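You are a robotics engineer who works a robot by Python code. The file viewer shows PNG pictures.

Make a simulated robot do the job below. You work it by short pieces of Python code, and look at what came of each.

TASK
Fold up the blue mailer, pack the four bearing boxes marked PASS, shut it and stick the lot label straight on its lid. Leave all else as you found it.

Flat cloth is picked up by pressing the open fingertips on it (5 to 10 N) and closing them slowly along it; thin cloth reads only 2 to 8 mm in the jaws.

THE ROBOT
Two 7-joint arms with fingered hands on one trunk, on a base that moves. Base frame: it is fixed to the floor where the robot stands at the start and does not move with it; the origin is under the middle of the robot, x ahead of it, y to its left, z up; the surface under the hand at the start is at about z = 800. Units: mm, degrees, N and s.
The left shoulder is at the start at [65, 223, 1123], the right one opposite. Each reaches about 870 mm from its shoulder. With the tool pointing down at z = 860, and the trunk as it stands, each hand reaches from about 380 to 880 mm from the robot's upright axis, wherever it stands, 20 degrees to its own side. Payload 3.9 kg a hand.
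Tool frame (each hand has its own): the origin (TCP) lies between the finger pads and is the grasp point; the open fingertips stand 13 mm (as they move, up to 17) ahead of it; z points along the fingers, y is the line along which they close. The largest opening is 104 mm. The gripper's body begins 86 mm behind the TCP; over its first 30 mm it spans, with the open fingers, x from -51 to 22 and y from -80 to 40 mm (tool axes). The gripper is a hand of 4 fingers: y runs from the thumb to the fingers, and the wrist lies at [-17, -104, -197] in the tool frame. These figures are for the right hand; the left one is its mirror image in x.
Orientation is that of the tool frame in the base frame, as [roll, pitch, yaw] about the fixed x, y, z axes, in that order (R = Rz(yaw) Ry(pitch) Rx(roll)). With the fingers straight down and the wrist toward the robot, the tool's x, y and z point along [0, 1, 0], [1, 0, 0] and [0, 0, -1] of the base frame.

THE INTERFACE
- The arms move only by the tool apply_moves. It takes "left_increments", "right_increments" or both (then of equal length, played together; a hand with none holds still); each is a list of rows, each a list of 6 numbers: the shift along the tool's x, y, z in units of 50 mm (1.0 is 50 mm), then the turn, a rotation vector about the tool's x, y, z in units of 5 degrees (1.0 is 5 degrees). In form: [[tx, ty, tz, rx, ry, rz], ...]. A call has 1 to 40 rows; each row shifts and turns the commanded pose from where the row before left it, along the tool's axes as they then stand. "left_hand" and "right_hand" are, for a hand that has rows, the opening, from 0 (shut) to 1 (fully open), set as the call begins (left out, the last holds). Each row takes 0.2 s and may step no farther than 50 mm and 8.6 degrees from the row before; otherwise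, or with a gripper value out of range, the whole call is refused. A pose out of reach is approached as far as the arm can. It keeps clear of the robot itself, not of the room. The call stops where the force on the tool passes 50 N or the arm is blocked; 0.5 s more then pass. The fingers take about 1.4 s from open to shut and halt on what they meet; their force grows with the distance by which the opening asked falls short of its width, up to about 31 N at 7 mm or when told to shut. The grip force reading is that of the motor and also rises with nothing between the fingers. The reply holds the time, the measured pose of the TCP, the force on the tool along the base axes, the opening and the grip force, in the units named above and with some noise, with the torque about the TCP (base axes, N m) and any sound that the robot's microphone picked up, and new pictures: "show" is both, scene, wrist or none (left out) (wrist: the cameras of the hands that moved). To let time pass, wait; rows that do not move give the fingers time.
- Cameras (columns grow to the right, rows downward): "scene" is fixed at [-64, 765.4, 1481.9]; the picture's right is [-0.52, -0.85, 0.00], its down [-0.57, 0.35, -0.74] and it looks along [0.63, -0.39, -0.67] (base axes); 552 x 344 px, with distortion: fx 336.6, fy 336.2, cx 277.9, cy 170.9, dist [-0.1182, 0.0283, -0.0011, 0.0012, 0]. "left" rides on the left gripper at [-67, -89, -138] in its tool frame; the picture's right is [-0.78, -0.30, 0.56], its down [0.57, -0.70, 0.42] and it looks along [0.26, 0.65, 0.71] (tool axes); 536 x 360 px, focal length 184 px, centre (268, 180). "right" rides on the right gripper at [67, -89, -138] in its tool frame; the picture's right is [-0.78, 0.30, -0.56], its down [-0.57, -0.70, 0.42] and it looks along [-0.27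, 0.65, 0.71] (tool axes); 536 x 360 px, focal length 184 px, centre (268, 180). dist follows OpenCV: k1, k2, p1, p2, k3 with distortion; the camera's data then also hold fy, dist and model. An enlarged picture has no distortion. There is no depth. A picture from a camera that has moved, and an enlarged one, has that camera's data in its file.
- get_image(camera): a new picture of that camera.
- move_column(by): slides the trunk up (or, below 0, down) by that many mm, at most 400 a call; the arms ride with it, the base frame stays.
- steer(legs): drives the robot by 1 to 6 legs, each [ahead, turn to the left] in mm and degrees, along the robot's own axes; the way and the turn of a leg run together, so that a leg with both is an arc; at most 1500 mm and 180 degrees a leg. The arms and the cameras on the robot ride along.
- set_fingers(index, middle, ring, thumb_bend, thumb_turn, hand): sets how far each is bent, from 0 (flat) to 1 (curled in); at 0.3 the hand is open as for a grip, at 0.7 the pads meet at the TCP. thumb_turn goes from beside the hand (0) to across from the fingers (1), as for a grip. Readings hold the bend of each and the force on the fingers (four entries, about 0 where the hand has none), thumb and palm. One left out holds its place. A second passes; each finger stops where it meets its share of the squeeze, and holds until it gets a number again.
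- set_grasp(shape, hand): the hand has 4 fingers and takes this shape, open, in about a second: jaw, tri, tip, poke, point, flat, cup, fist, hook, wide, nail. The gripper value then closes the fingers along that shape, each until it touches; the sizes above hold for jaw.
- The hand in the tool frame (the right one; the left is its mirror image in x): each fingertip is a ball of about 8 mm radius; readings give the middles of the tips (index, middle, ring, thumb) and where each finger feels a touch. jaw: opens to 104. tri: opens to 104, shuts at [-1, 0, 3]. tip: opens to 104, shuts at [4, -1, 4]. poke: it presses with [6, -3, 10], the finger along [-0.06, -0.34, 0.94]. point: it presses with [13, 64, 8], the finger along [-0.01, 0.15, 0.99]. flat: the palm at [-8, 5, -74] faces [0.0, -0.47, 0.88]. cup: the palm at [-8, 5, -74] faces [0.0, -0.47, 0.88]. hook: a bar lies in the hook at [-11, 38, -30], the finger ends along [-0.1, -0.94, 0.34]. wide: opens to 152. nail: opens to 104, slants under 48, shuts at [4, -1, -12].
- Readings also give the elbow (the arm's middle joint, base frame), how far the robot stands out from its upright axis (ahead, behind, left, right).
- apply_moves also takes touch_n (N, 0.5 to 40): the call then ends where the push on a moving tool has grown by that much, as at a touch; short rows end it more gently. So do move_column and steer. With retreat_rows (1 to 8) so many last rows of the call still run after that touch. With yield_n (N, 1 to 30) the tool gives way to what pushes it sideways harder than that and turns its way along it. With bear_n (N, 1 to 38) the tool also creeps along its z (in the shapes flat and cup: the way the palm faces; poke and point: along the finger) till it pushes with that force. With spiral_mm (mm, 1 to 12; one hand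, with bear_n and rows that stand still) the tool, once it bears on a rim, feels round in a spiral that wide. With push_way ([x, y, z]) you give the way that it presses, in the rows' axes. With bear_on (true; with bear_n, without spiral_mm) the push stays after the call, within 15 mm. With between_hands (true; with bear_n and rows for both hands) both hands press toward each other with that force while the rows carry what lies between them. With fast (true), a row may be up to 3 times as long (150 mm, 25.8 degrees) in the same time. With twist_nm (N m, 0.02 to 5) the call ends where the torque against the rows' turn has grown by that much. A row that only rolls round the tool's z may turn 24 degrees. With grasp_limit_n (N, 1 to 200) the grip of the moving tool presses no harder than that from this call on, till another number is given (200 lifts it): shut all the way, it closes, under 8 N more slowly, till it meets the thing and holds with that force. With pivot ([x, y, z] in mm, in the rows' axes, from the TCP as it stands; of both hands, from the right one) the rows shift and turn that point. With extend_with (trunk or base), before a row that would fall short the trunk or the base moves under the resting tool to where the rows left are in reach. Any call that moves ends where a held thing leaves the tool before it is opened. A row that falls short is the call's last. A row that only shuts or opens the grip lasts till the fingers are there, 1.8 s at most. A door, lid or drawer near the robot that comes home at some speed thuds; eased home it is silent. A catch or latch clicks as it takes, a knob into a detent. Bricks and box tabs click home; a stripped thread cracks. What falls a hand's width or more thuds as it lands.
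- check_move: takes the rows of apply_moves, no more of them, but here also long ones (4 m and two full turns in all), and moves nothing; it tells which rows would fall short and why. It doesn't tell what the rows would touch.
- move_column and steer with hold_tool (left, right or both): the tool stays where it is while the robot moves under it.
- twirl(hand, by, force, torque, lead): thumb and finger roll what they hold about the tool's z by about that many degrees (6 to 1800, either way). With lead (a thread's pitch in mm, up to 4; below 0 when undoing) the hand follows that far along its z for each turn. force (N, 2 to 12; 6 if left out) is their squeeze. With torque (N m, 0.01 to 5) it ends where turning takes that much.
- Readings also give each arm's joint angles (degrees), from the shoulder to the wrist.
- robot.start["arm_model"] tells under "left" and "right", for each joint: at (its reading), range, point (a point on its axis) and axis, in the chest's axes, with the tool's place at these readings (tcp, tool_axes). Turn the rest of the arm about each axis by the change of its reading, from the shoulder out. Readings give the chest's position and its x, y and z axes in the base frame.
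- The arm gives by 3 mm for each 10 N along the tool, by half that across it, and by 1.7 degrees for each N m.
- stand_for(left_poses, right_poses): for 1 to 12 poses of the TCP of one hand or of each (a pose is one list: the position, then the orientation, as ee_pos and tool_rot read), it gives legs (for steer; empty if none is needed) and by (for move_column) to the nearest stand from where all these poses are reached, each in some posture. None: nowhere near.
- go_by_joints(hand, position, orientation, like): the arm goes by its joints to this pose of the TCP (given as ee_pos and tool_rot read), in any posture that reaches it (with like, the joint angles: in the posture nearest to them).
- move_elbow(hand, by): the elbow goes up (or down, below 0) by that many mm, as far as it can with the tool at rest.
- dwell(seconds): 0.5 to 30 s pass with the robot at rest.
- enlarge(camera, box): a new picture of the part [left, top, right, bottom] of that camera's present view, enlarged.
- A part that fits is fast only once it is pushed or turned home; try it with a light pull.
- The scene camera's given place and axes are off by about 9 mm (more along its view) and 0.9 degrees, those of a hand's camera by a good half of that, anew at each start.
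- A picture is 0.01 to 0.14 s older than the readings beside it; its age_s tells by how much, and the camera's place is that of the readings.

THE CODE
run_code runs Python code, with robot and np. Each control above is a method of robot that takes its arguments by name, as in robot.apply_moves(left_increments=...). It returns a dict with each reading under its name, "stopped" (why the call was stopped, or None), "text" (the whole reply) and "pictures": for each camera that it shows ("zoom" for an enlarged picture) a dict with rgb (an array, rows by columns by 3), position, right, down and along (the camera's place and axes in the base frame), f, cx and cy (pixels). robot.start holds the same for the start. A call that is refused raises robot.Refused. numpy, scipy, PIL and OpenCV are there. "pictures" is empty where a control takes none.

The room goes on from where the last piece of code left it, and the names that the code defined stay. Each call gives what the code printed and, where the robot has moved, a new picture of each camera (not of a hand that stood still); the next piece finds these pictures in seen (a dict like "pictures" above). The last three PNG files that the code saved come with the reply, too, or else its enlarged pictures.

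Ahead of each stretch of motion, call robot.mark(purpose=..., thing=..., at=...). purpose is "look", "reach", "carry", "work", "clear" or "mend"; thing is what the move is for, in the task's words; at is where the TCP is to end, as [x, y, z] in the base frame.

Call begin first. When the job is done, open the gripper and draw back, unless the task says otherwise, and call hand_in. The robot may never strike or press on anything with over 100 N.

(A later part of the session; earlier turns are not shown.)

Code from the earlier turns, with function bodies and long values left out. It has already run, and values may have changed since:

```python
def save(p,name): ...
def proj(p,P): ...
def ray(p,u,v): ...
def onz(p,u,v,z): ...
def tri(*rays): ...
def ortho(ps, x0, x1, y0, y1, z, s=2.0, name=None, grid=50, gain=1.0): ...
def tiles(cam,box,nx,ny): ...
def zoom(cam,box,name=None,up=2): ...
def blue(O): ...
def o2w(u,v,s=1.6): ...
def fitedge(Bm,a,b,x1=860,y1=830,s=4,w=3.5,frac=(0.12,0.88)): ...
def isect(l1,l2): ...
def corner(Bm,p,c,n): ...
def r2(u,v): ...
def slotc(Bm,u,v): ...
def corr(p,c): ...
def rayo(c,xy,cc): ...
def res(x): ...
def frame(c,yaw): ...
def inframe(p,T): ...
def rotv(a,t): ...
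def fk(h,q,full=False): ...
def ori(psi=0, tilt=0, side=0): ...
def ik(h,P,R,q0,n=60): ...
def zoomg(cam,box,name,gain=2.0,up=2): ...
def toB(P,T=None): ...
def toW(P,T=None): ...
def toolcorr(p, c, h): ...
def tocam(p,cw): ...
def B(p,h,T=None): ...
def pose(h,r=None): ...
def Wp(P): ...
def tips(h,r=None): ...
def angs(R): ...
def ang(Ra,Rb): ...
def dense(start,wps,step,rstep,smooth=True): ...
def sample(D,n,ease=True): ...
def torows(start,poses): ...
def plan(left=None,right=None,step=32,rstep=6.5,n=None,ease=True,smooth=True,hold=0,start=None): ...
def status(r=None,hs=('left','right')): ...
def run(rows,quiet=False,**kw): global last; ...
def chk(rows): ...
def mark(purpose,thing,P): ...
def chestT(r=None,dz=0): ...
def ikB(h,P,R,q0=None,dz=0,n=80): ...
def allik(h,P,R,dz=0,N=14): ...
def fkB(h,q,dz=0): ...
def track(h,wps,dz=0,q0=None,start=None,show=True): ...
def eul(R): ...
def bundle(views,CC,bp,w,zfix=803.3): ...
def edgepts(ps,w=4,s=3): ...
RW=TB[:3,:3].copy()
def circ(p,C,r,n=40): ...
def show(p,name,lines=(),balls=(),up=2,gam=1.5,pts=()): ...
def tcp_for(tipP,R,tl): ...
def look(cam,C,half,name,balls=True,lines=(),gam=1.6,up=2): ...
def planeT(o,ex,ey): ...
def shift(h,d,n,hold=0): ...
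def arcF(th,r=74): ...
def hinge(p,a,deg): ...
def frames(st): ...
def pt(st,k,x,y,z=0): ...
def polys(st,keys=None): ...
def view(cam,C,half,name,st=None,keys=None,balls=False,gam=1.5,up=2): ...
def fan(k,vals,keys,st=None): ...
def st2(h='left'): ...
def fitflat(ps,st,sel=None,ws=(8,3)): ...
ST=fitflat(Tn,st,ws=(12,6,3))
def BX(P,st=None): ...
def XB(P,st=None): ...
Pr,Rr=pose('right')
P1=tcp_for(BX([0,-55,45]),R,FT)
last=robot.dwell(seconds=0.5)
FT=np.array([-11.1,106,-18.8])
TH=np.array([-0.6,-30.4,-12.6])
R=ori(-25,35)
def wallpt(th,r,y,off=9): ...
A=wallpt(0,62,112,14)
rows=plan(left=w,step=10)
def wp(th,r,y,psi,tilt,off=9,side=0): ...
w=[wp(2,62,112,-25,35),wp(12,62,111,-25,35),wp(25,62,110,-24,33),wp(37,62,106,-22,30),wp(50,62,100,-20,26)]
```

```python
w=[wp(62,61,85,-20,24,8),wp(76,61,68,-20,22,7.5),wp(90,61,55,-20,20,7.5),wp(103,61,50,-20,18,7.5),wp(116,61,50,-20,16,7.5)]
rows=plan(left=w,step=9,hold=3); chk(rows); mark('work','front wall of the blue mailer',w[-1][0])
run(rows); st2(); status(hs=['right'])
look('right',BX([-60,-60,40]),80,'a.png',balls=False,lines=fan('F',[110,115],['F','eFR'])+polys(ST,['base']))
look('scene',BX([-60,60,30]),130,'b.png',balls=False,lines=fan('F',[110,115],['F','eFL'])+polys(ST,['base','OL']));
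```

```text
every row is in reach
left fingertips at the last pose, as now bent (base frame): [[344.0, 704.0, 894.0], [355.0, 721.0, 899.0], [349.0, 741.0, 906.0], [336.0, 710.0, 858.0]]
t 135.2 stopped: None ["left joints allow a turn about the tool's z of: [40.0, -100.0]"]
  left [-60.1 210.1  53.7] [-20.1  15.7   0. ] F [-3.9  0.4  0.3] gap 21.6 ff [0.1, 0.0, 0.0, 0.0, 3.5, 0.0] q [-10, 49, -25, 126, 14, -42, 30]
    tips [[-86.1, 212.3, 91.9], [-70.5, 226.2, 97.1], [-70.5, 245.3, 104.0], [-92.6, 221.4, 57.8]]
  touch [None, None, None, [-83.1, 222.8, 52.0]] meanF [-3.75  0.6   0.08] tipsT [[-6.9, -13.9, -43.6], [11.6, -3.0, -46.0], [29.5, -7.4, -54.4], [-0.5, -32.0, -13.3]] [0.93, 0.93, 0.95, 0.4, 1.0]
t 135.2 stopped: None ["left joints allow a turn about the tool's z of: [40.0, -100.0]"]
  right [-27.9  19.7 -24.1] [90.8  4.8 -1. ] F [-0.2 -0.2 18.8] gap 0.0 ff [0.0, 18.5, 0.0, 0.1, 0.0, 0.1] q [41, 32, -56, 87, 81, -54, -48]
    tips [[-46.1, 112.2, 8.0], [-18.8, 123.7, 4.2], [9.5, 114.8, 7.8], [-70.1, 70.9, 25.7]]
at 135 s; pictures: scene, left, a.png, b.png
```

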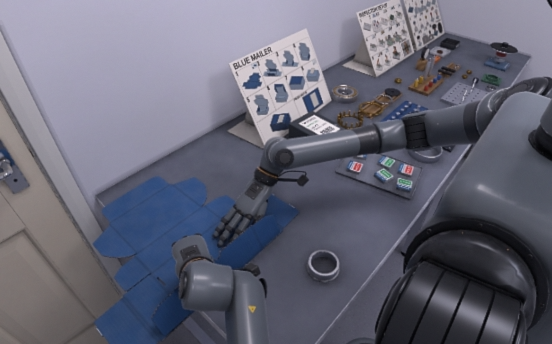

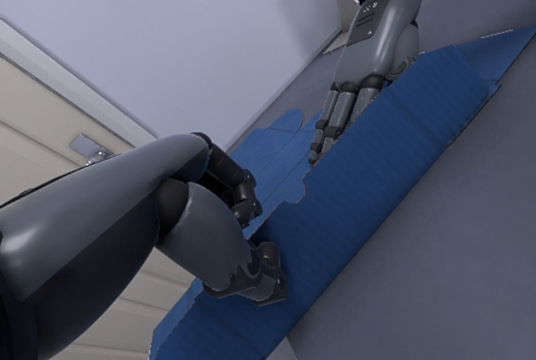

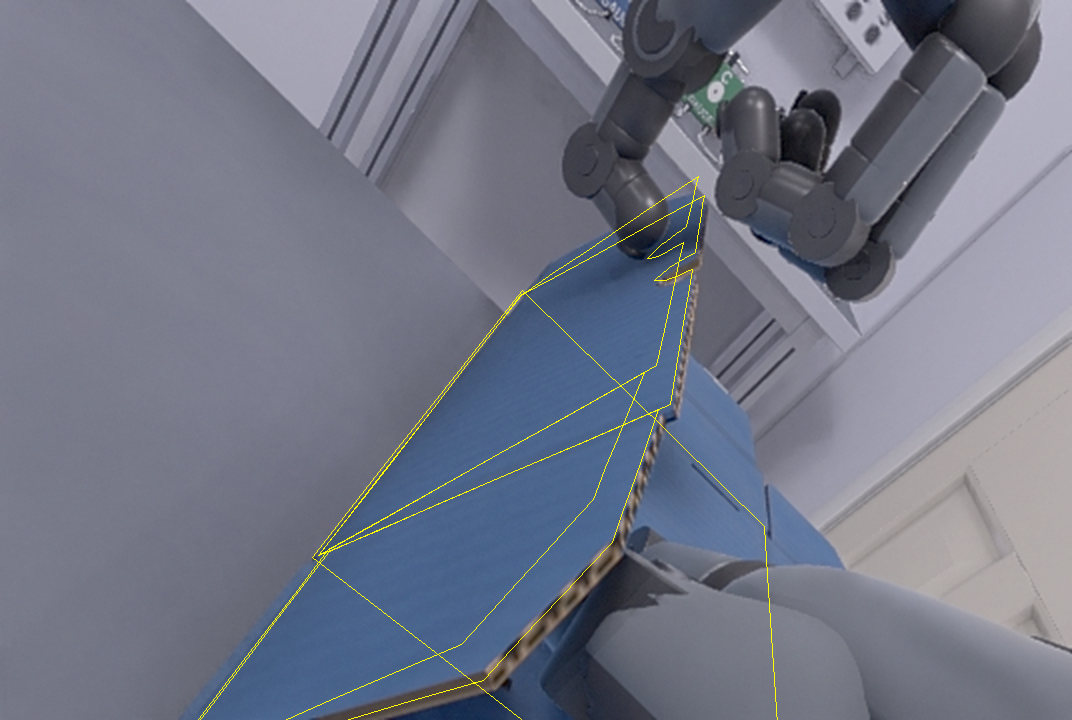

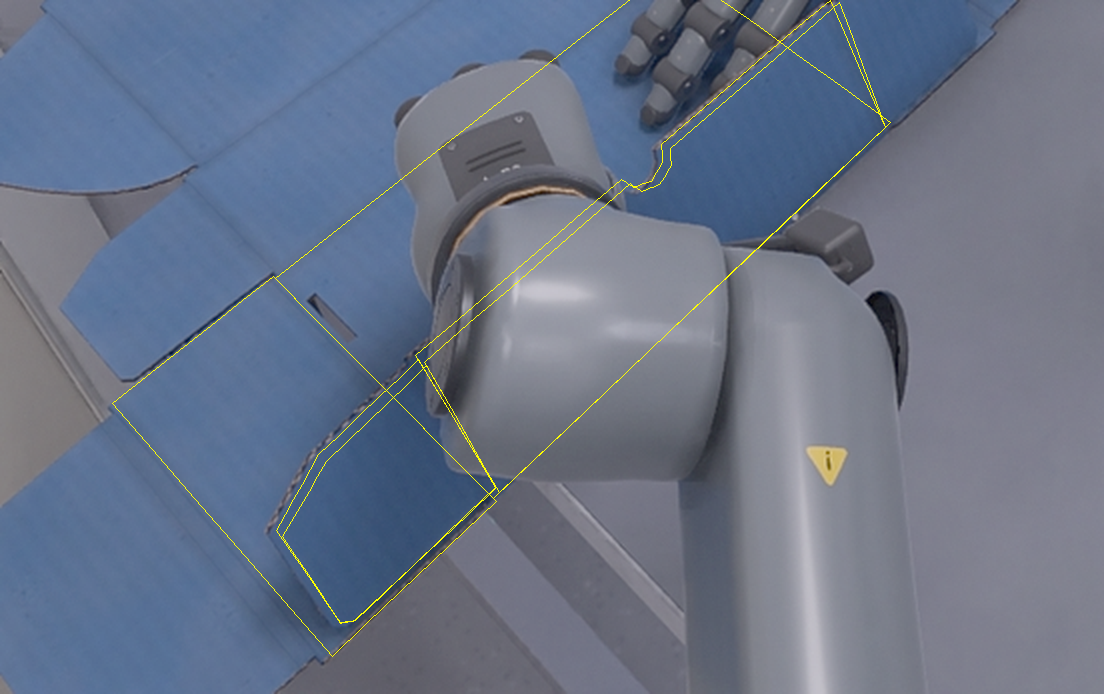

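```python
w=[wp(95,61,55,-20,18,8),wp(65,61,75,-20,18,10)]
mark('clear','front wall of the blue mailer',w[-1][0])
run(plan(left=w,step=9,hold=3)); st2()
look('right',BX([-75,-60,40]),80,'a.png',balls=False,lines=fan('F',[70,80,90],['F','eFR'])+polys(ST,['base']));
```

```text
t 138.3 stopped: None ["left joints allow a turn about the tool's z of: [30.0, -70.0]"]
  left [-110.2  233.7   45.3] [-20.1  18.    0. ] F [-0.7 -0.4 -0.2] gap 21.1 ff [0.1, 0.0, 0.0, 0.0, 0.9, 0.1] q [-24, 51, -20, 131, 11, -33, 29]
    tips [[-137.7, 236.5, 82.4], [-122.3, 250.5, 88.1], [-122.5, 269.7, 94.7], [-141.6, 244.5, 48.5]]
  touch [None, None, None, [-135.8, 245.6, 51.3]] meanF [-0.45 -0.01 -0.35] tipsT [[-6.9, -13.9, -43.6], [11.6, -3.0, -46.0], [29.5, -7.4, -54.4], [-0.7, -30.6, -13.3]] [0.93, 0.93, 0.95, 0.41, 1.0]
at 138 s; pictures: scene, left, a.png
```

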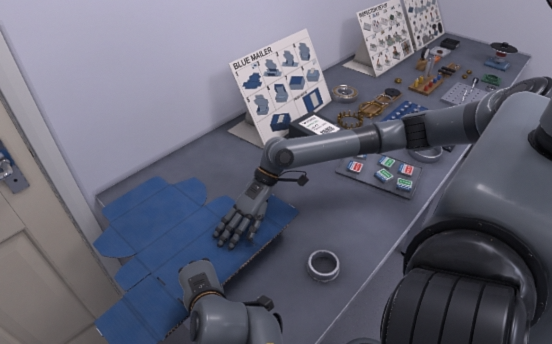

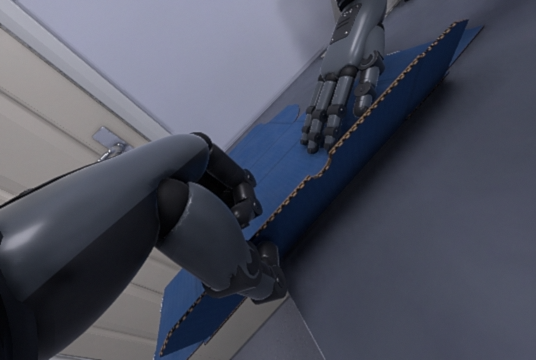

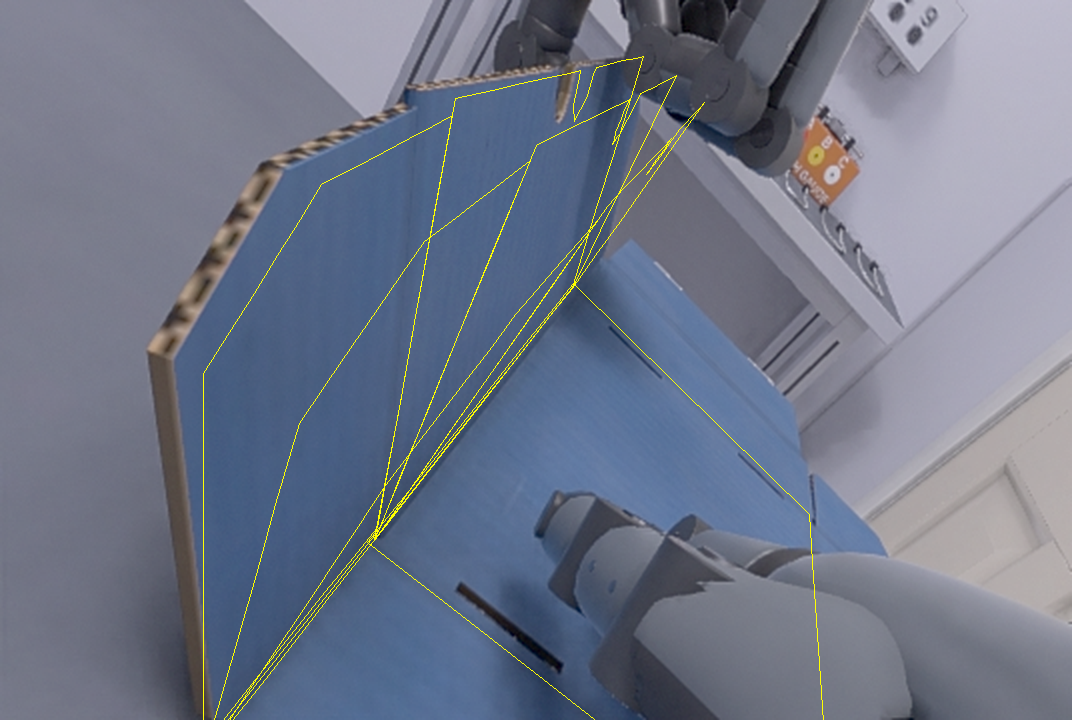

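```python
R=ori(91,0); Pr,Rr=pose('right')
Pt=tcp_for(BX([58,-50,13]),R,FT)
w=[(Pr+[0,0,14],Rr),(Pt+[-20,0,3],R),(Pt,R)]
mark('reach','blue mailer (hold its floor down)',Pt-[0,0,12])
run(plan(right=w,left=[wp(56,61,60,-20,18,11)],step=14),quiet=True)
run(plan(right=[(Pt-[0,0,20],R)],step=4,ease=False),touch_n=8,quiet=True)
run({'right_increments':[[0.]*6]*4},bear_n=18,bear_on=True,push_way=[0,0,1]); st2('right'); status(hs=['left']); st2()
look('right',BX([-75,-60,40]),80,'a.png',balls=False,lines=fan('F',[55,60,65],['F','eFR'])+polys(ST,['base']));
```

```text
t 142.9 stopped: None ["right joints allow a turn about the tool's z of: [150.0, -40.0]"]
  right [ 17.3  16.7 -21.1] [91.9  3.2 -0.8] F [-3.4 -6.6 12.9] gap 0.0 ff [0.0, 13.0, 0.1, 0.0, 0.0, 0.0] q [47, 26, -54, 73, 84, -59, -56]
    tips [[-2.6, 109.7, 8.5], [24.9, 121.7, 5.3], [52.9, 113.4, 8.0], [-25.8, 68.5, 27.3]]
  touch [None, [24.2, 121.6, 0.4], None, None] meanF [-3.7  -4.31 11.81] tipsT [[16.4, 95.1, -24.6], [-11.4, 106.0, -20.4], [-39.2, 96.9, -23.2], [40.7, 55.8, -46.0]] [0.0, 0.0, 0.0, 0.7, 0.02]
t 142.9 stopped: None ["right joints allow a turn about the tool's z of: [150.0, -40.0]"]
  left [-119.4  217.    41.9] [-20.1  18.    0. ] F [-0.2  0.4  0.4] gap 20.7 ff [0.0, 0.0, 0.1, 0.0, 0.0, 0.0] q [-26, 48, -22, 132, 7, -34, 29]
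    tips [[-146.8, 219.7, 79.0], [-131.4, 233.7, 84.7], [-131.6, 252.9, 91.3], [-150.8, 227.7, 45.1]]
  touch None meanF [-0.15 -0.07 -0.01] tipsT [[-6.9, -13.9, -43.6], [11.6, -3.0, -46.0], [29.5, -7.4, -54.4], [-0.7, -30.6, -13.3]] [0.93, 0.93, 0.95, 0.41, 1.0]
at 143 s; pictures: scene, right, left, a.png
```

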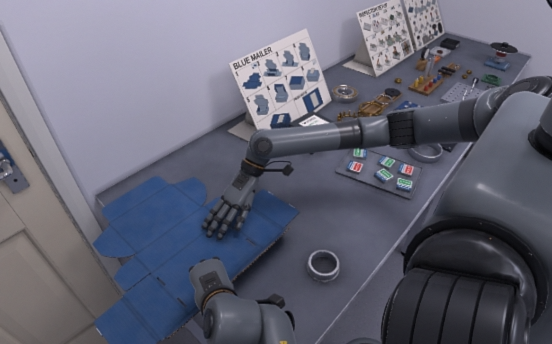

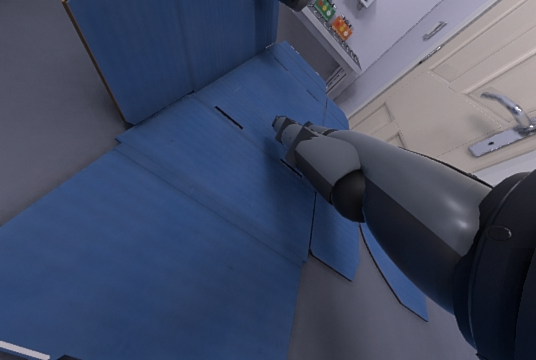

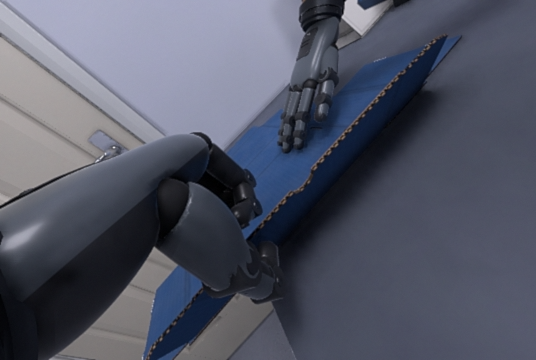

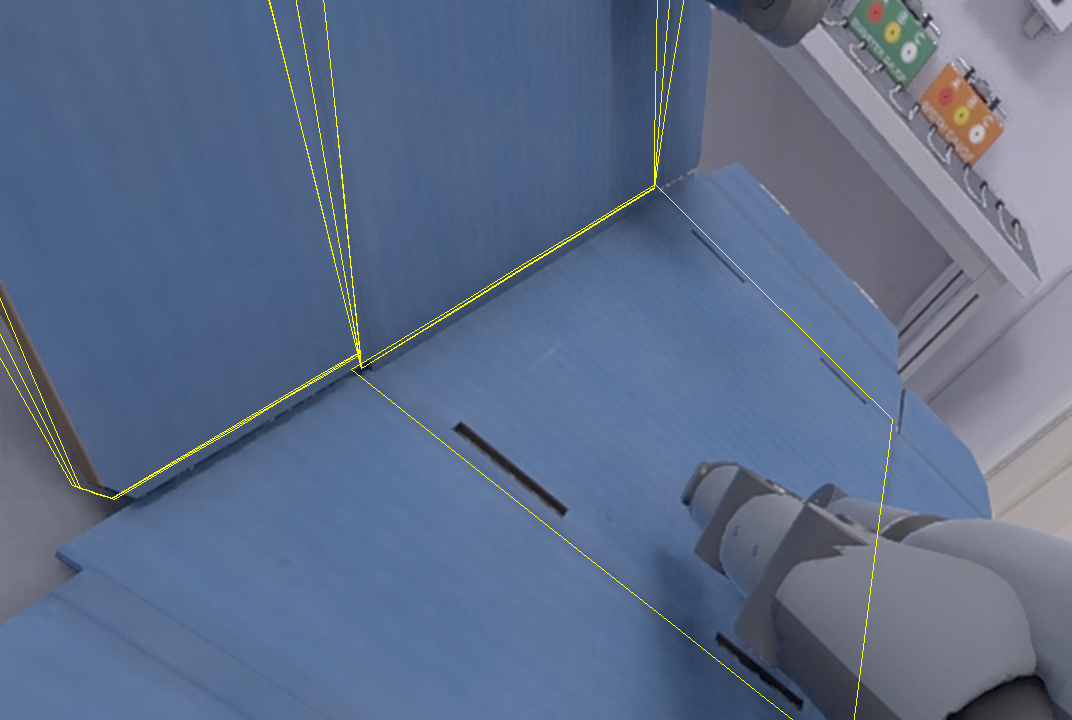

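```python
look('scene',BX([-100,-100,30]),90,'a.png',balls=False,lines=fan('F',[55,60,65],['F','eFR'])+polys(ST,['base','OR']))
w=[wp(75,61,55,-20,18,8),wp(95,61,52,-20,17,7.5),wp(115,61,52,-20,15,7.5),wp(135,61,52,-20,13,7.5),wp(152,61,52,-20,12,7.5)]
rows=plan(left=w,step=14,hold=3); mark('work','front wall of the blue mailer',w[-1][0])
run(rows); st2()
last=robot.dwell(seconds=2); st2()
look('right',BX([-50,-60,20]),80,'b.png',balls=False,lines=fan('F',[145,150,155],['F','eFR'])+polys(ST,['base']));
```

```text
t 145.8 stopped: None ["left joints allow a turn about the tool's z of: [230.0, -110.0]"]
  left [-34.1 215.2  36.1] [-19.7  11.6   0.1] F [-13.8   3.2  12.6] gap 21.7 ff [0.0, 0.1, 0.1, 0.1, 18.9, 0.0] q [-2, 49, -28, 120, 20, -45, 28]
    tips [[-57.5, 216.2, 76.0], [-41.7, 230.2, 80.5], [-41.3, 249.1, 87.9], [-67.5, 224.4, 42.0]]
  touch [None, None, None, [-57.5, 227.0, 35.5]] meanF [-13.83   2.35  12.81] tipsT [[-6.9, -13.9, -43.6], [11.6, -3.0, -46.0], [29.5, -7.4, -54.4], [-2.6, -32.6, -12.8]] [0.93, 0.93, 0.95, 0.4, 1.0]
  touch [None, None, None, [-58.1, 226.9, 36.1]] meanF [-13.79   2.81  12.64] tipsT [[-6.9, -13.9, -43.6], [11.6, -3.0, -46.0], [29.5, -7.4, -54.4], [-2.6, -32.6, -12.8]] [0.93, 0.93, 0.95, 0.4, 1.0]
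at 148 s; pictures: scene, left, a.png, b.png
```

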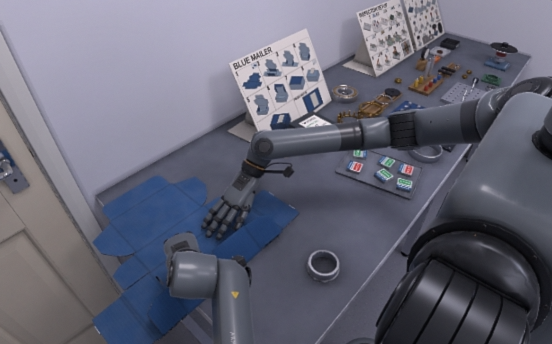

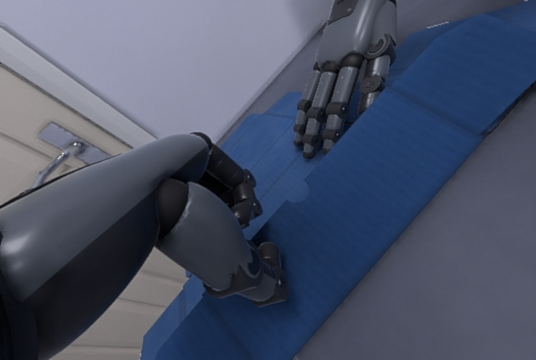

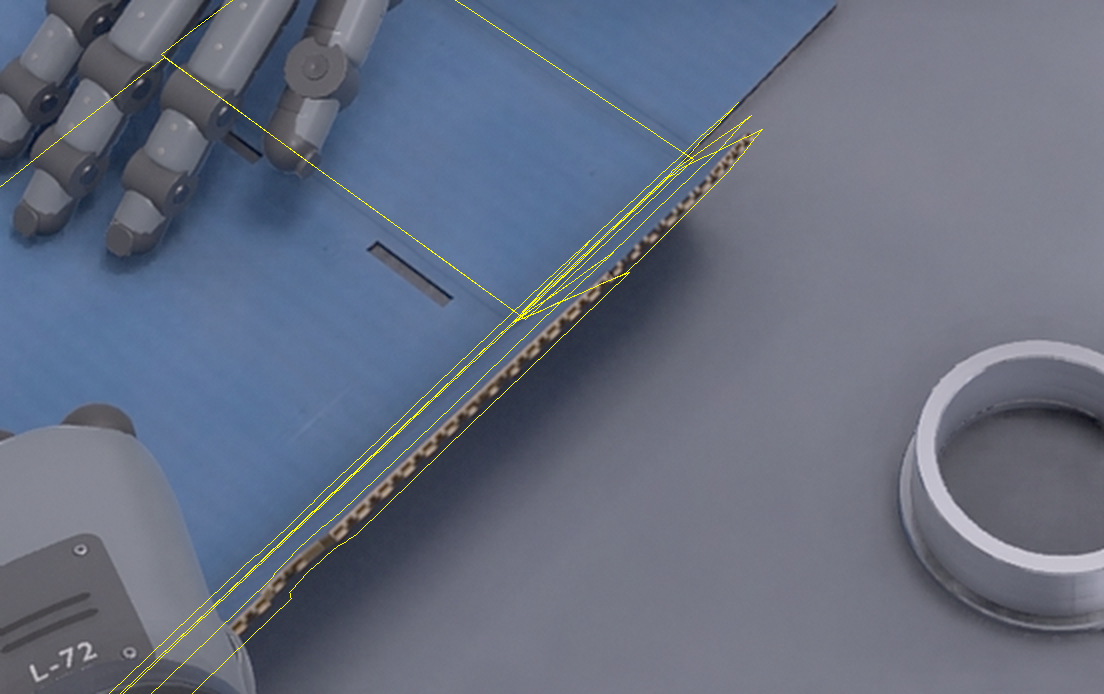

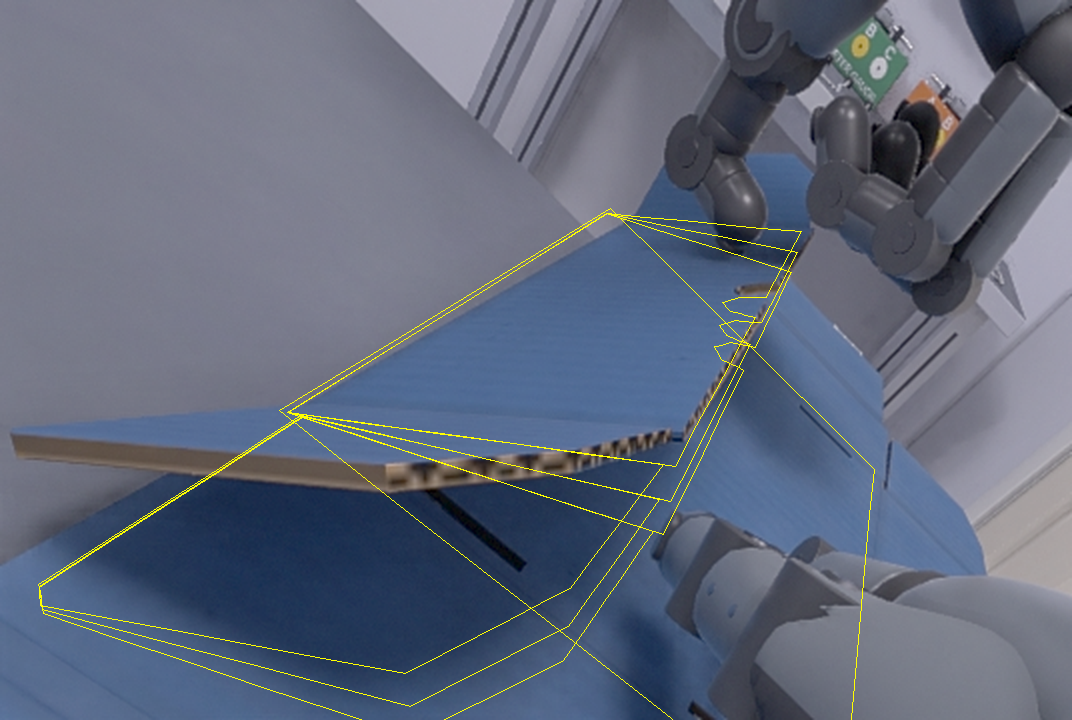

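```python
look('scene',BX([-50,120,20]),90,'a.png',balls=False,lines=fan('F',[140],['F','eFL'])+polys(ST,['base','OL']))
w=[wp(130,61,52,-20,13,8),wp(105,61,55,-20,15,8),wp(85,61,62,-20,17,9),wp(66,61,75,-20,18,11)]
mark('clear','front wall of the blue mailer',w[-1][0])
run(plan(left=w,step=14,hold=3)); st2(); status(hs=['right'])
look('scene',BX([-100,-100,30]),90,'b.png',balls=False,lines=fan('F',[70,80],['F','eFR'])+polys(ST,['base','OR']))
look('left',BX([-80,-60,30]),110,'c.png',balls=False,lines=fan('F',[70,80],['F','eFR'])+polys(ST,['base','OR']));
```

```text
t 150.5 stopped: None ["left joints allow a turn about the tool's z of: [40.0, -70.0]"]
  left [-108.5  234.    40.4] [-20.2  18.2  -0.2] F [0.5 0.3 0.5] gap 20.4 ff [0.1, 0.1, 0.0, 0.0, 0.0, 0.0] q [-24, 50, -20, 130, 10, -32, 28]
    tips [[-136.0, 236.9, 77.5], [-120.5, 251.0, 83.1], [-120.7, 270.2, 89.6], [-140.2, 244.9, 43.2]]
  touch None meanF [ 0.17 -0.26  0.16] tipsT [[-6.9, -13.9, -43.6], [11.6, -3.0, -46.0], [29.5, -7.4, -54.4], [-0.8, -31.0, -13.2]] [0.93, 0.93, 0.95, 0.41, 1.0]
t 150.5 stopped: None ["left joints allow a turn about the tool's z of: [40.0, -70.0]"]
  right [ 18.1  19.8 -23.9] [91.4  4.4 -1.1] F [-1.4 -3.5 18.9] gap 0.0 ff [0.1, 18.9, 0.1, 0.0, 0.0, 0.1] q [46, 26, -53, 73, 85, -58, -57]
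    tips [[0.1, 112.1, 7.1], [26.1, 123.0, 2.9], [54.4, 115.5, 7.4], [-24.8, 70.9, 25.4]]
at 150 s; pictures: scene, left, a.png, b.png, c.png
```

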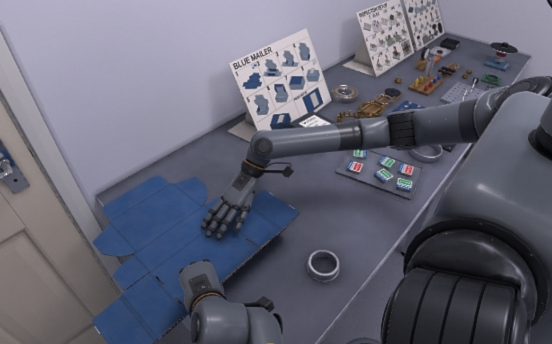

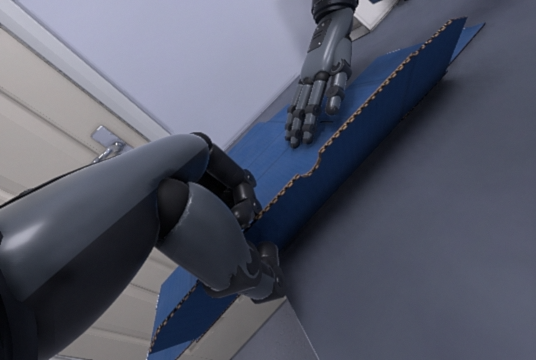

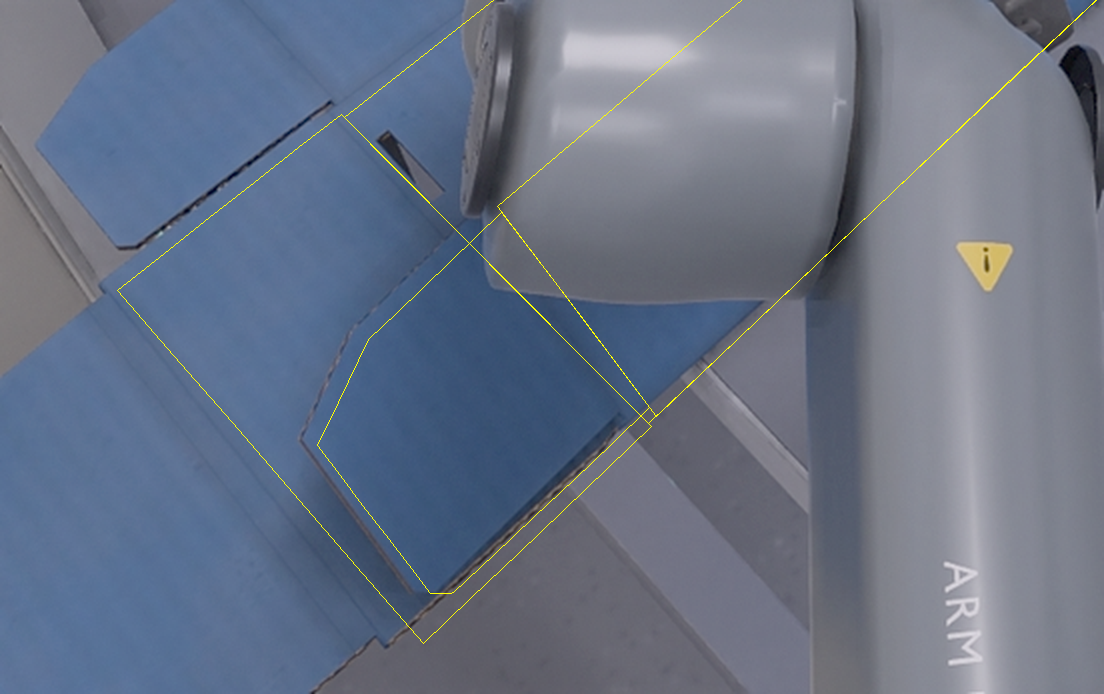

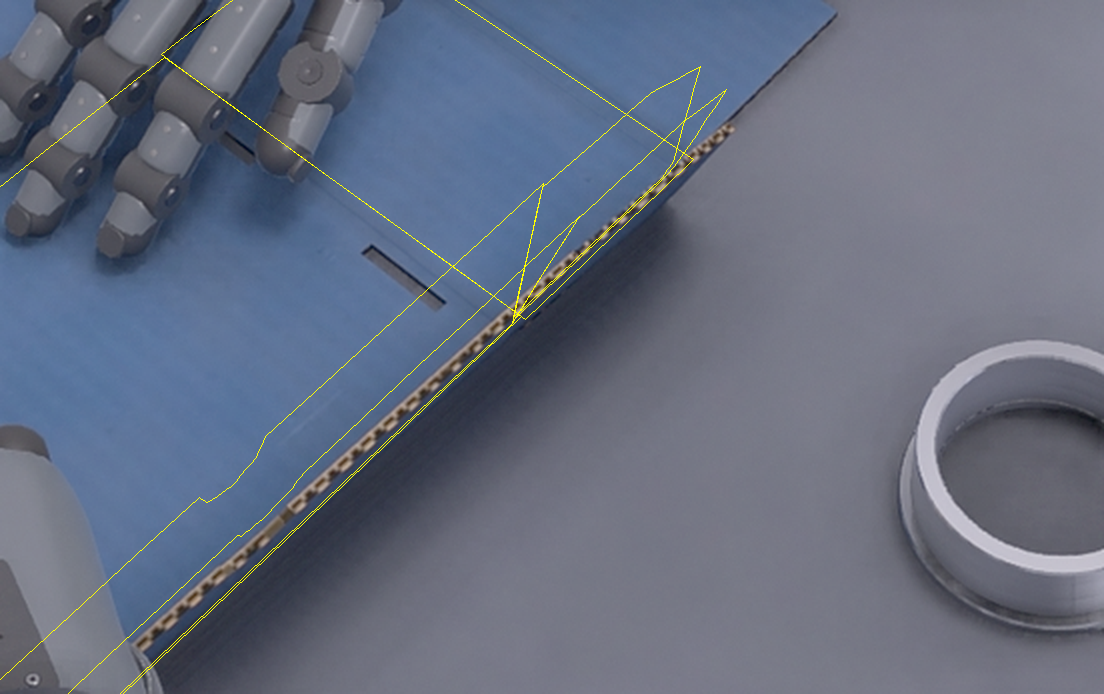

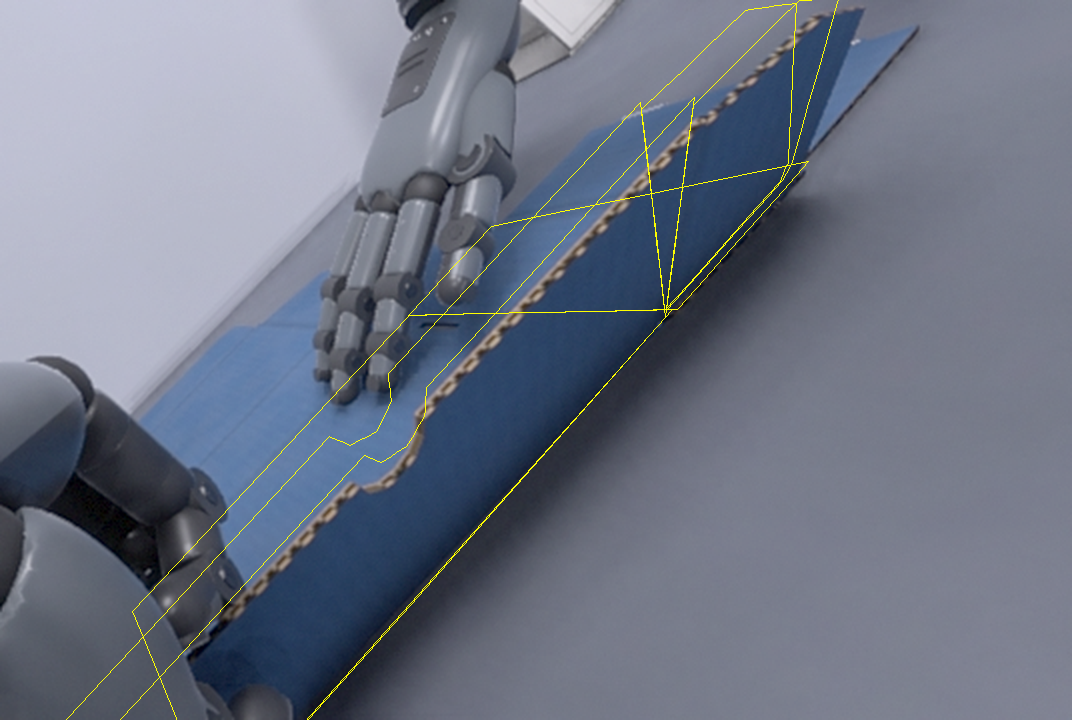

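```python
selflat=[i+j for i in range(4,18) for j in(0,18)]
Tn=[B(p,'scene') for p in tiles('scene',[50,150,310,344],3,3)]; ST=fitflat(Tn,ST,sel=selflat,ws=(7,3))
ST['F']=63
view('scene',BX([-90,-120,30]),70,'a.png'); view('left',BX([-90,-20,40]),90,'b.png')
def earpt(k,a,e,s,l,off,st=None):
    st={**(st or ST)}; g=1 if k[-1]=='L' else -1; fr=k[1]=='F'
    st['F' if fr else 'Bk']=a; st[k]=e
    return pt(st,k,(-73-s) if fr else (73+s),g*(112+l),-0.75-off)
def wpt(P,psi,tilt,side=0,tl=None): R=ori(psi,tilt,side); return (tcp_for(P,R,TH if tl is None else tl),R)
seq=[(63,0,15,-22),(72,2,9,-24),(84,15,9,-28),(84,35,9,-36),(78,55,9,-45),(69,75,9,-54),(62,95,9,-62),(55,115,9,-68),(53,127,9,-72)]
wE=[wpt(earpt('eFL',a,e,49,50,o),ps,18) for a,e,o,ps in seq]
for a,e,o,ps in seq: print(a,e,np.round(XB(earpt('eFL',a,e,49,50,o))))
chk(plan(left=wE,step=10)); track('left',wE);
```

```text
blank [-31.56 175.88   0.08] 274 0.37
63 0 [-109.  163.   36.]
72 2 [-96. 163.  44.]
84 15 [-74. 163.  49.]
84 35 [-57. 159.  50.]
78 55 [-48. 149.  55.]
69 75 [-48. 134.  62.]
62 95 [-52. 117.  67.]
55 115 [-61. 100.  68.]
53 127 [-67.  90.  66.]
every row is in reach
left fingertips at the last pose, as now bent (base frame): [[312.0, 739.0, 904.0], [333.0, 742.0, 910.0], [344.0, 758.0, 916.0], [313.0, 748.0, 870.0]]
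left end q [46, 88, -88, 103, -8, 34, 61] worst margin 16 err 0.0 elbow [-385.  502.  414.]
at 150 s; pictures: scene, a.png, b.png
```

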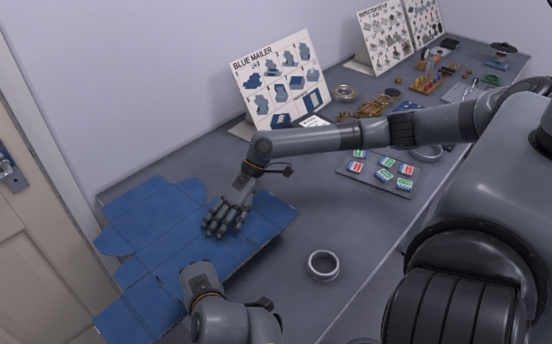

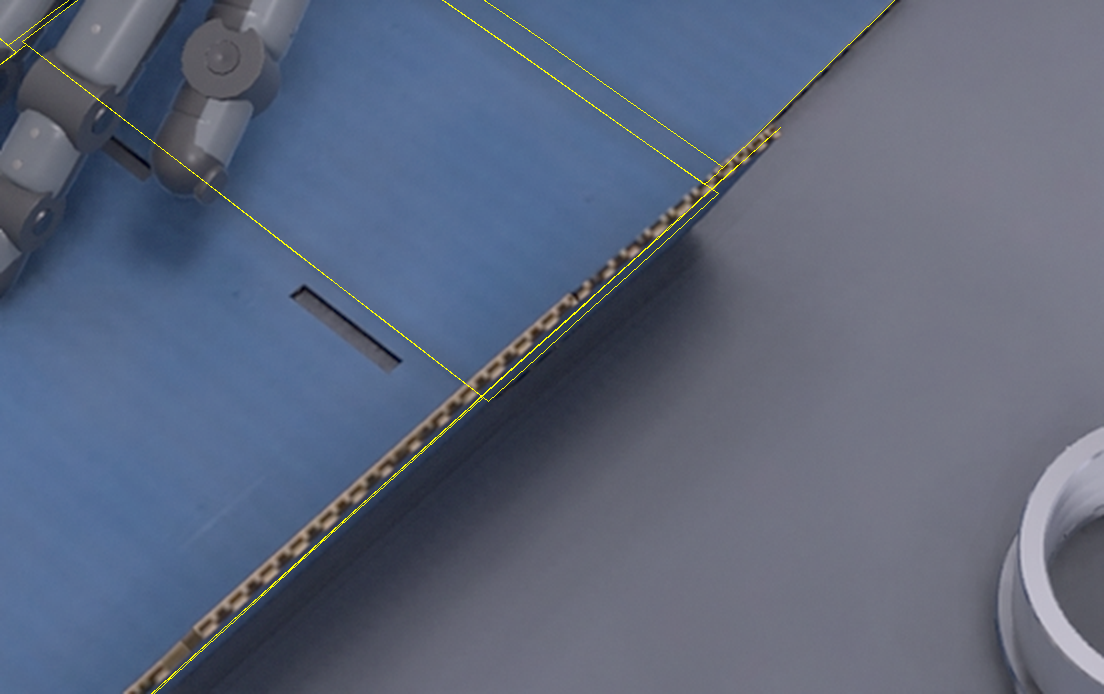

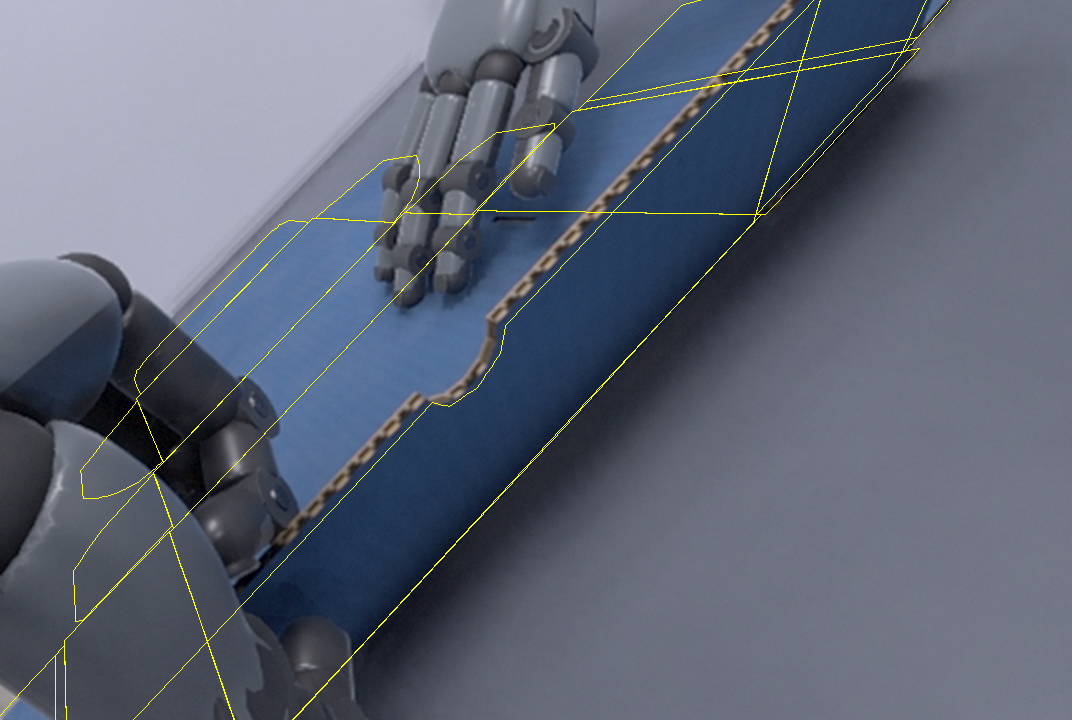

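```python
mark('reach','front left ear of the blue mailer',wE[0][0])
run(plan(left=[wp(62,59,110,-21,18,15),wE[0]],step=22),quiet=True)
look('scene',BX([-90,-120,30]),70,'a.png',balls=False,lines=fan('F',[60,65,70],['F','eFR']))
mark('work','front left ear of the blue mailer',wE[-1][0])
run(plan(left=wE[1:],step=10,hold=4)); st2()
for i in range(3):
    last=robot.dwell(seconds=2); print(np.round(RW.T@np.array(last['left_mean force']),2),last['left_finger forces'])
view('right',BX([-70,90,40]),70,'b.png',st={**ST,'F':53,'eFL':127},keys=['F','eFL','base']);
view('left',BX([-70,90,40]),70,'c.png',st={**ST,'F':53,'eFL':127},keys=['F','eFL','base']);
```

```text
t 156.3 stopped: None ["left joints allow a turn about the tool's z of: [360.0, -30.0]"]
  left [-88.9 234.6  62.6] [-72.2  18.    0. ] F [0.1 1.  0.2] gap 20.4 ff [0.1, 0.0, 0.1, 0.0, 0.8, 0.1] q [54, 88, -98, 104, -2, 34, 57]
    tips [[-103.6, 257.9, 99.7], [-83.1, 254.3, 105.4], [-68.1, 266.3, 112.0], [-98.7, 266.7, 65.2]]
  touch [None, None, None, [-101.5, 258.0, 58.7]] meanF [ 0.17  0.8  -0.14] tipsT [[-6.9, -13.9, -43.6], [11.6, -3.0, -46.0], [29.5, -7.4, -54.4], [0.5, -31.1, -12.9]] [0.93, 0.93, 0.95, 0.41, 1.0]
[0.21 0.7  0.31] [0.0, 0.1, 0.0, 0.0, 0.7, 0.1]
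[0.43 0.75 0.05] [0.1, 0.1, 0.1, 0.1, 0.8, 0.1]
[0.4  0.59 0.25] [0.1, 0.0, 0.0, 0.0, 0.8, 0.0]
at 162 s; pictures: scene, left, a.png, b.png, c.png
```

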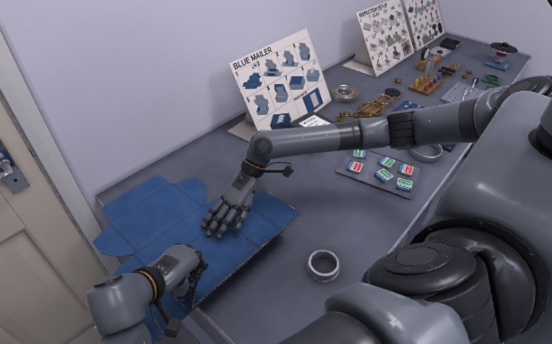

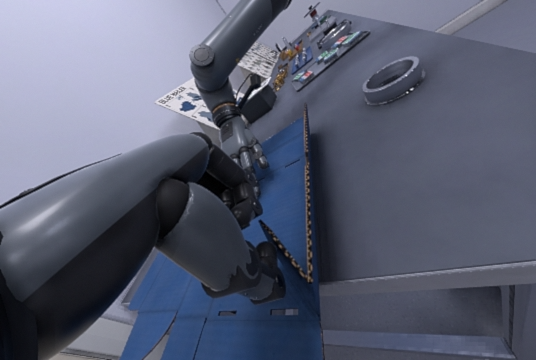

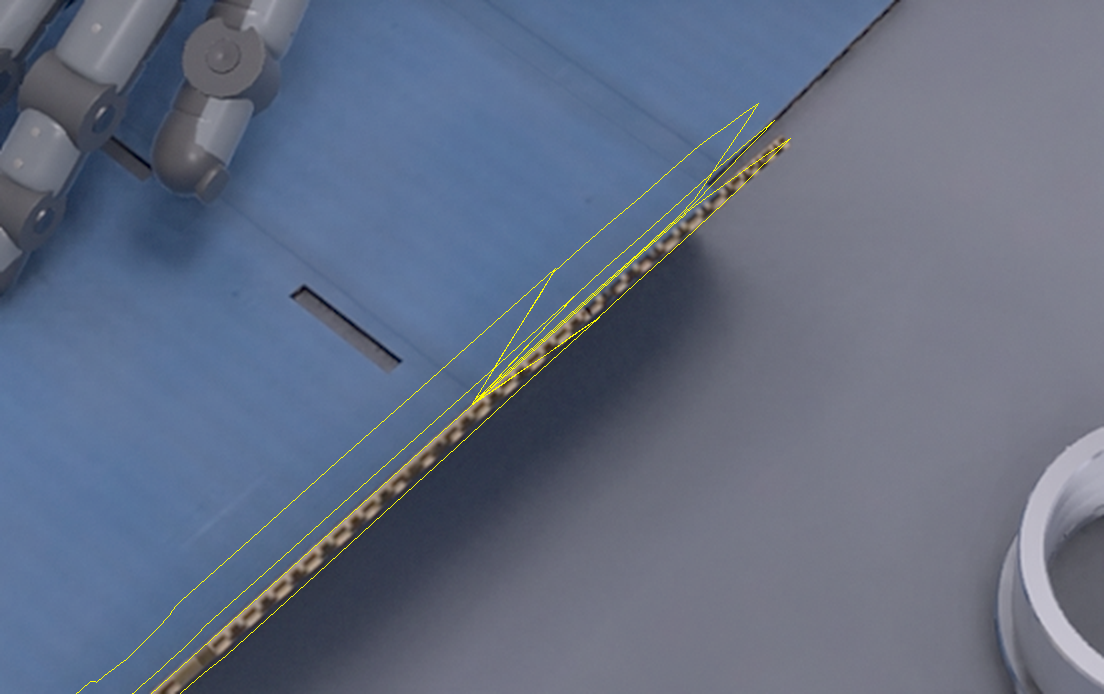

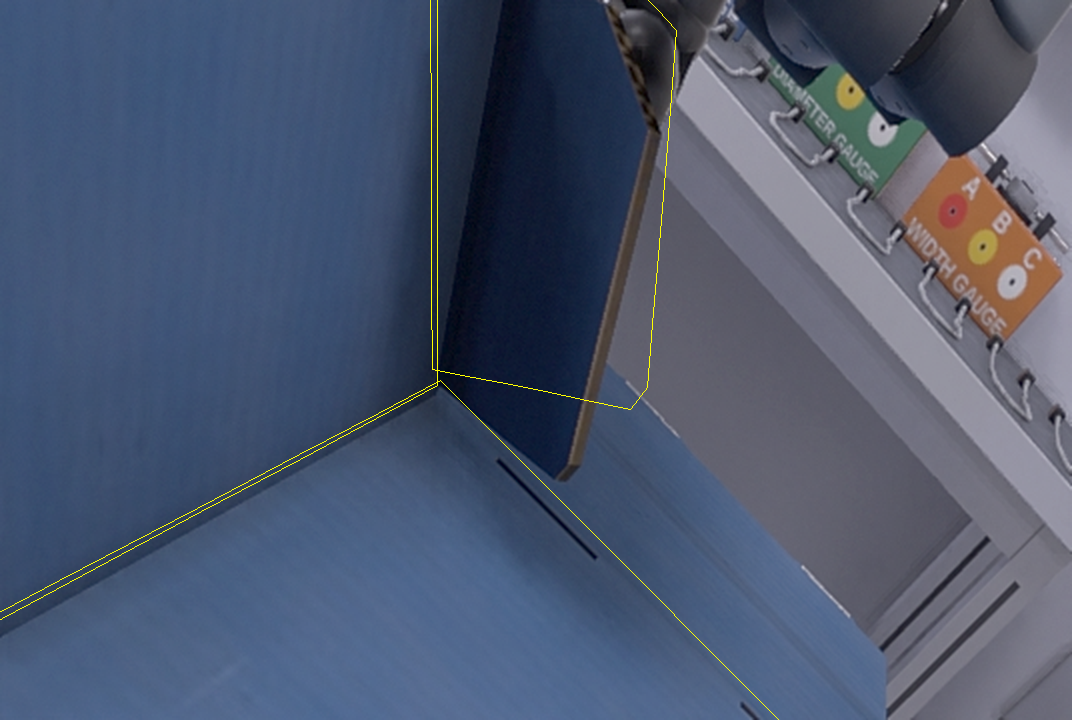

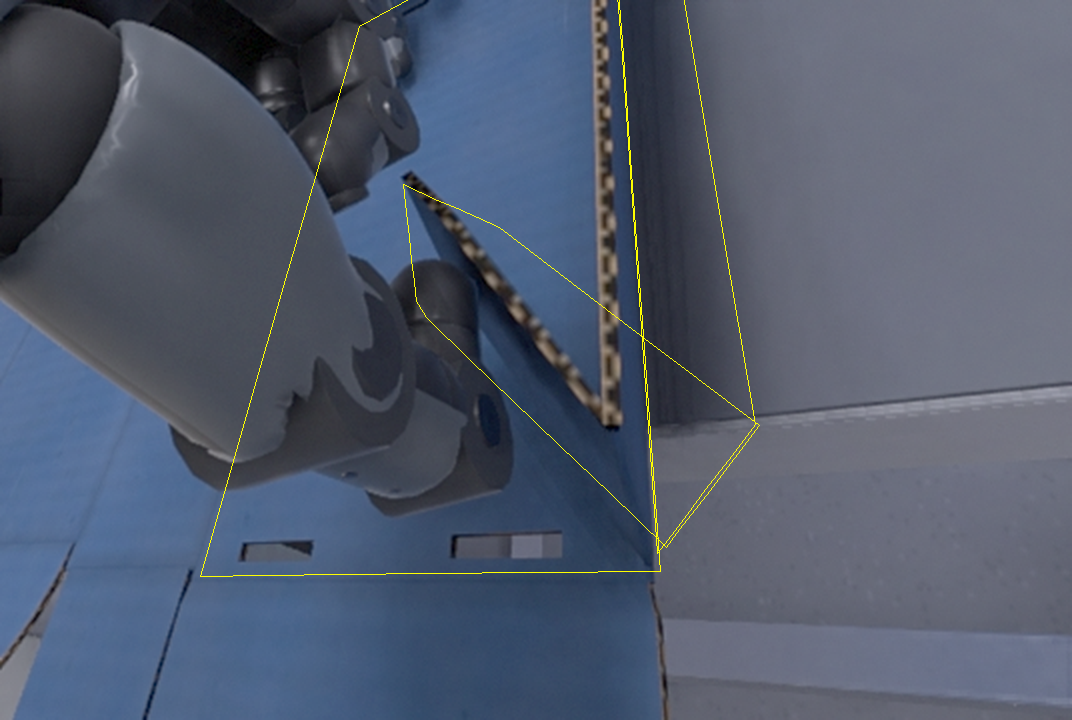

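```python
w=[wpt(BX([-45,112,66]),-68,18),wpt(BX([-30,150,72]),-55,16),wpt(BX([20,170,100]),-35,10)]
mark('clear','front left ear of the blue mailer',w[-1][0])
run(plan(left=w,step=20,hold=1))
def pick(cam,C,half,name,**k): return look(cam,np.asarray(C,float),half,name,balls=False,**k)
p1=pick('right',BX([-70,100,40]),80,'a.png',lines=polys({**ST,'F':72,'eFL':70},['F','eFL']))
p2=pick('scene',BX([-70,60,40]),140,'b.png',lines=polys({**ST,'F':72,'eFL':70},['F','eFL','eFR']))
```

```text
t 165.4 stopped: None ["left joints allow a turn about the tool's z of: [360.0, -160.0]"]
  left [ 15.4 328.2  93.6] [-35.   10.1   0.1] F [-0.6  0.2  0.6] gap 20.3 ff [0.1, 0.0, 0.0, 0.0, 0.0, 0.0] q [66, 90, -105, 100, 0, 11, 84]
    tips [[-6.0, 334.8, 134.0], [13.0, 344.0, 138.3], [18.5, 362.0, 145.9], [-11.2, 347.5, 100.8]]
at 165 s; pictures: scene, left, a.png, b.png
```

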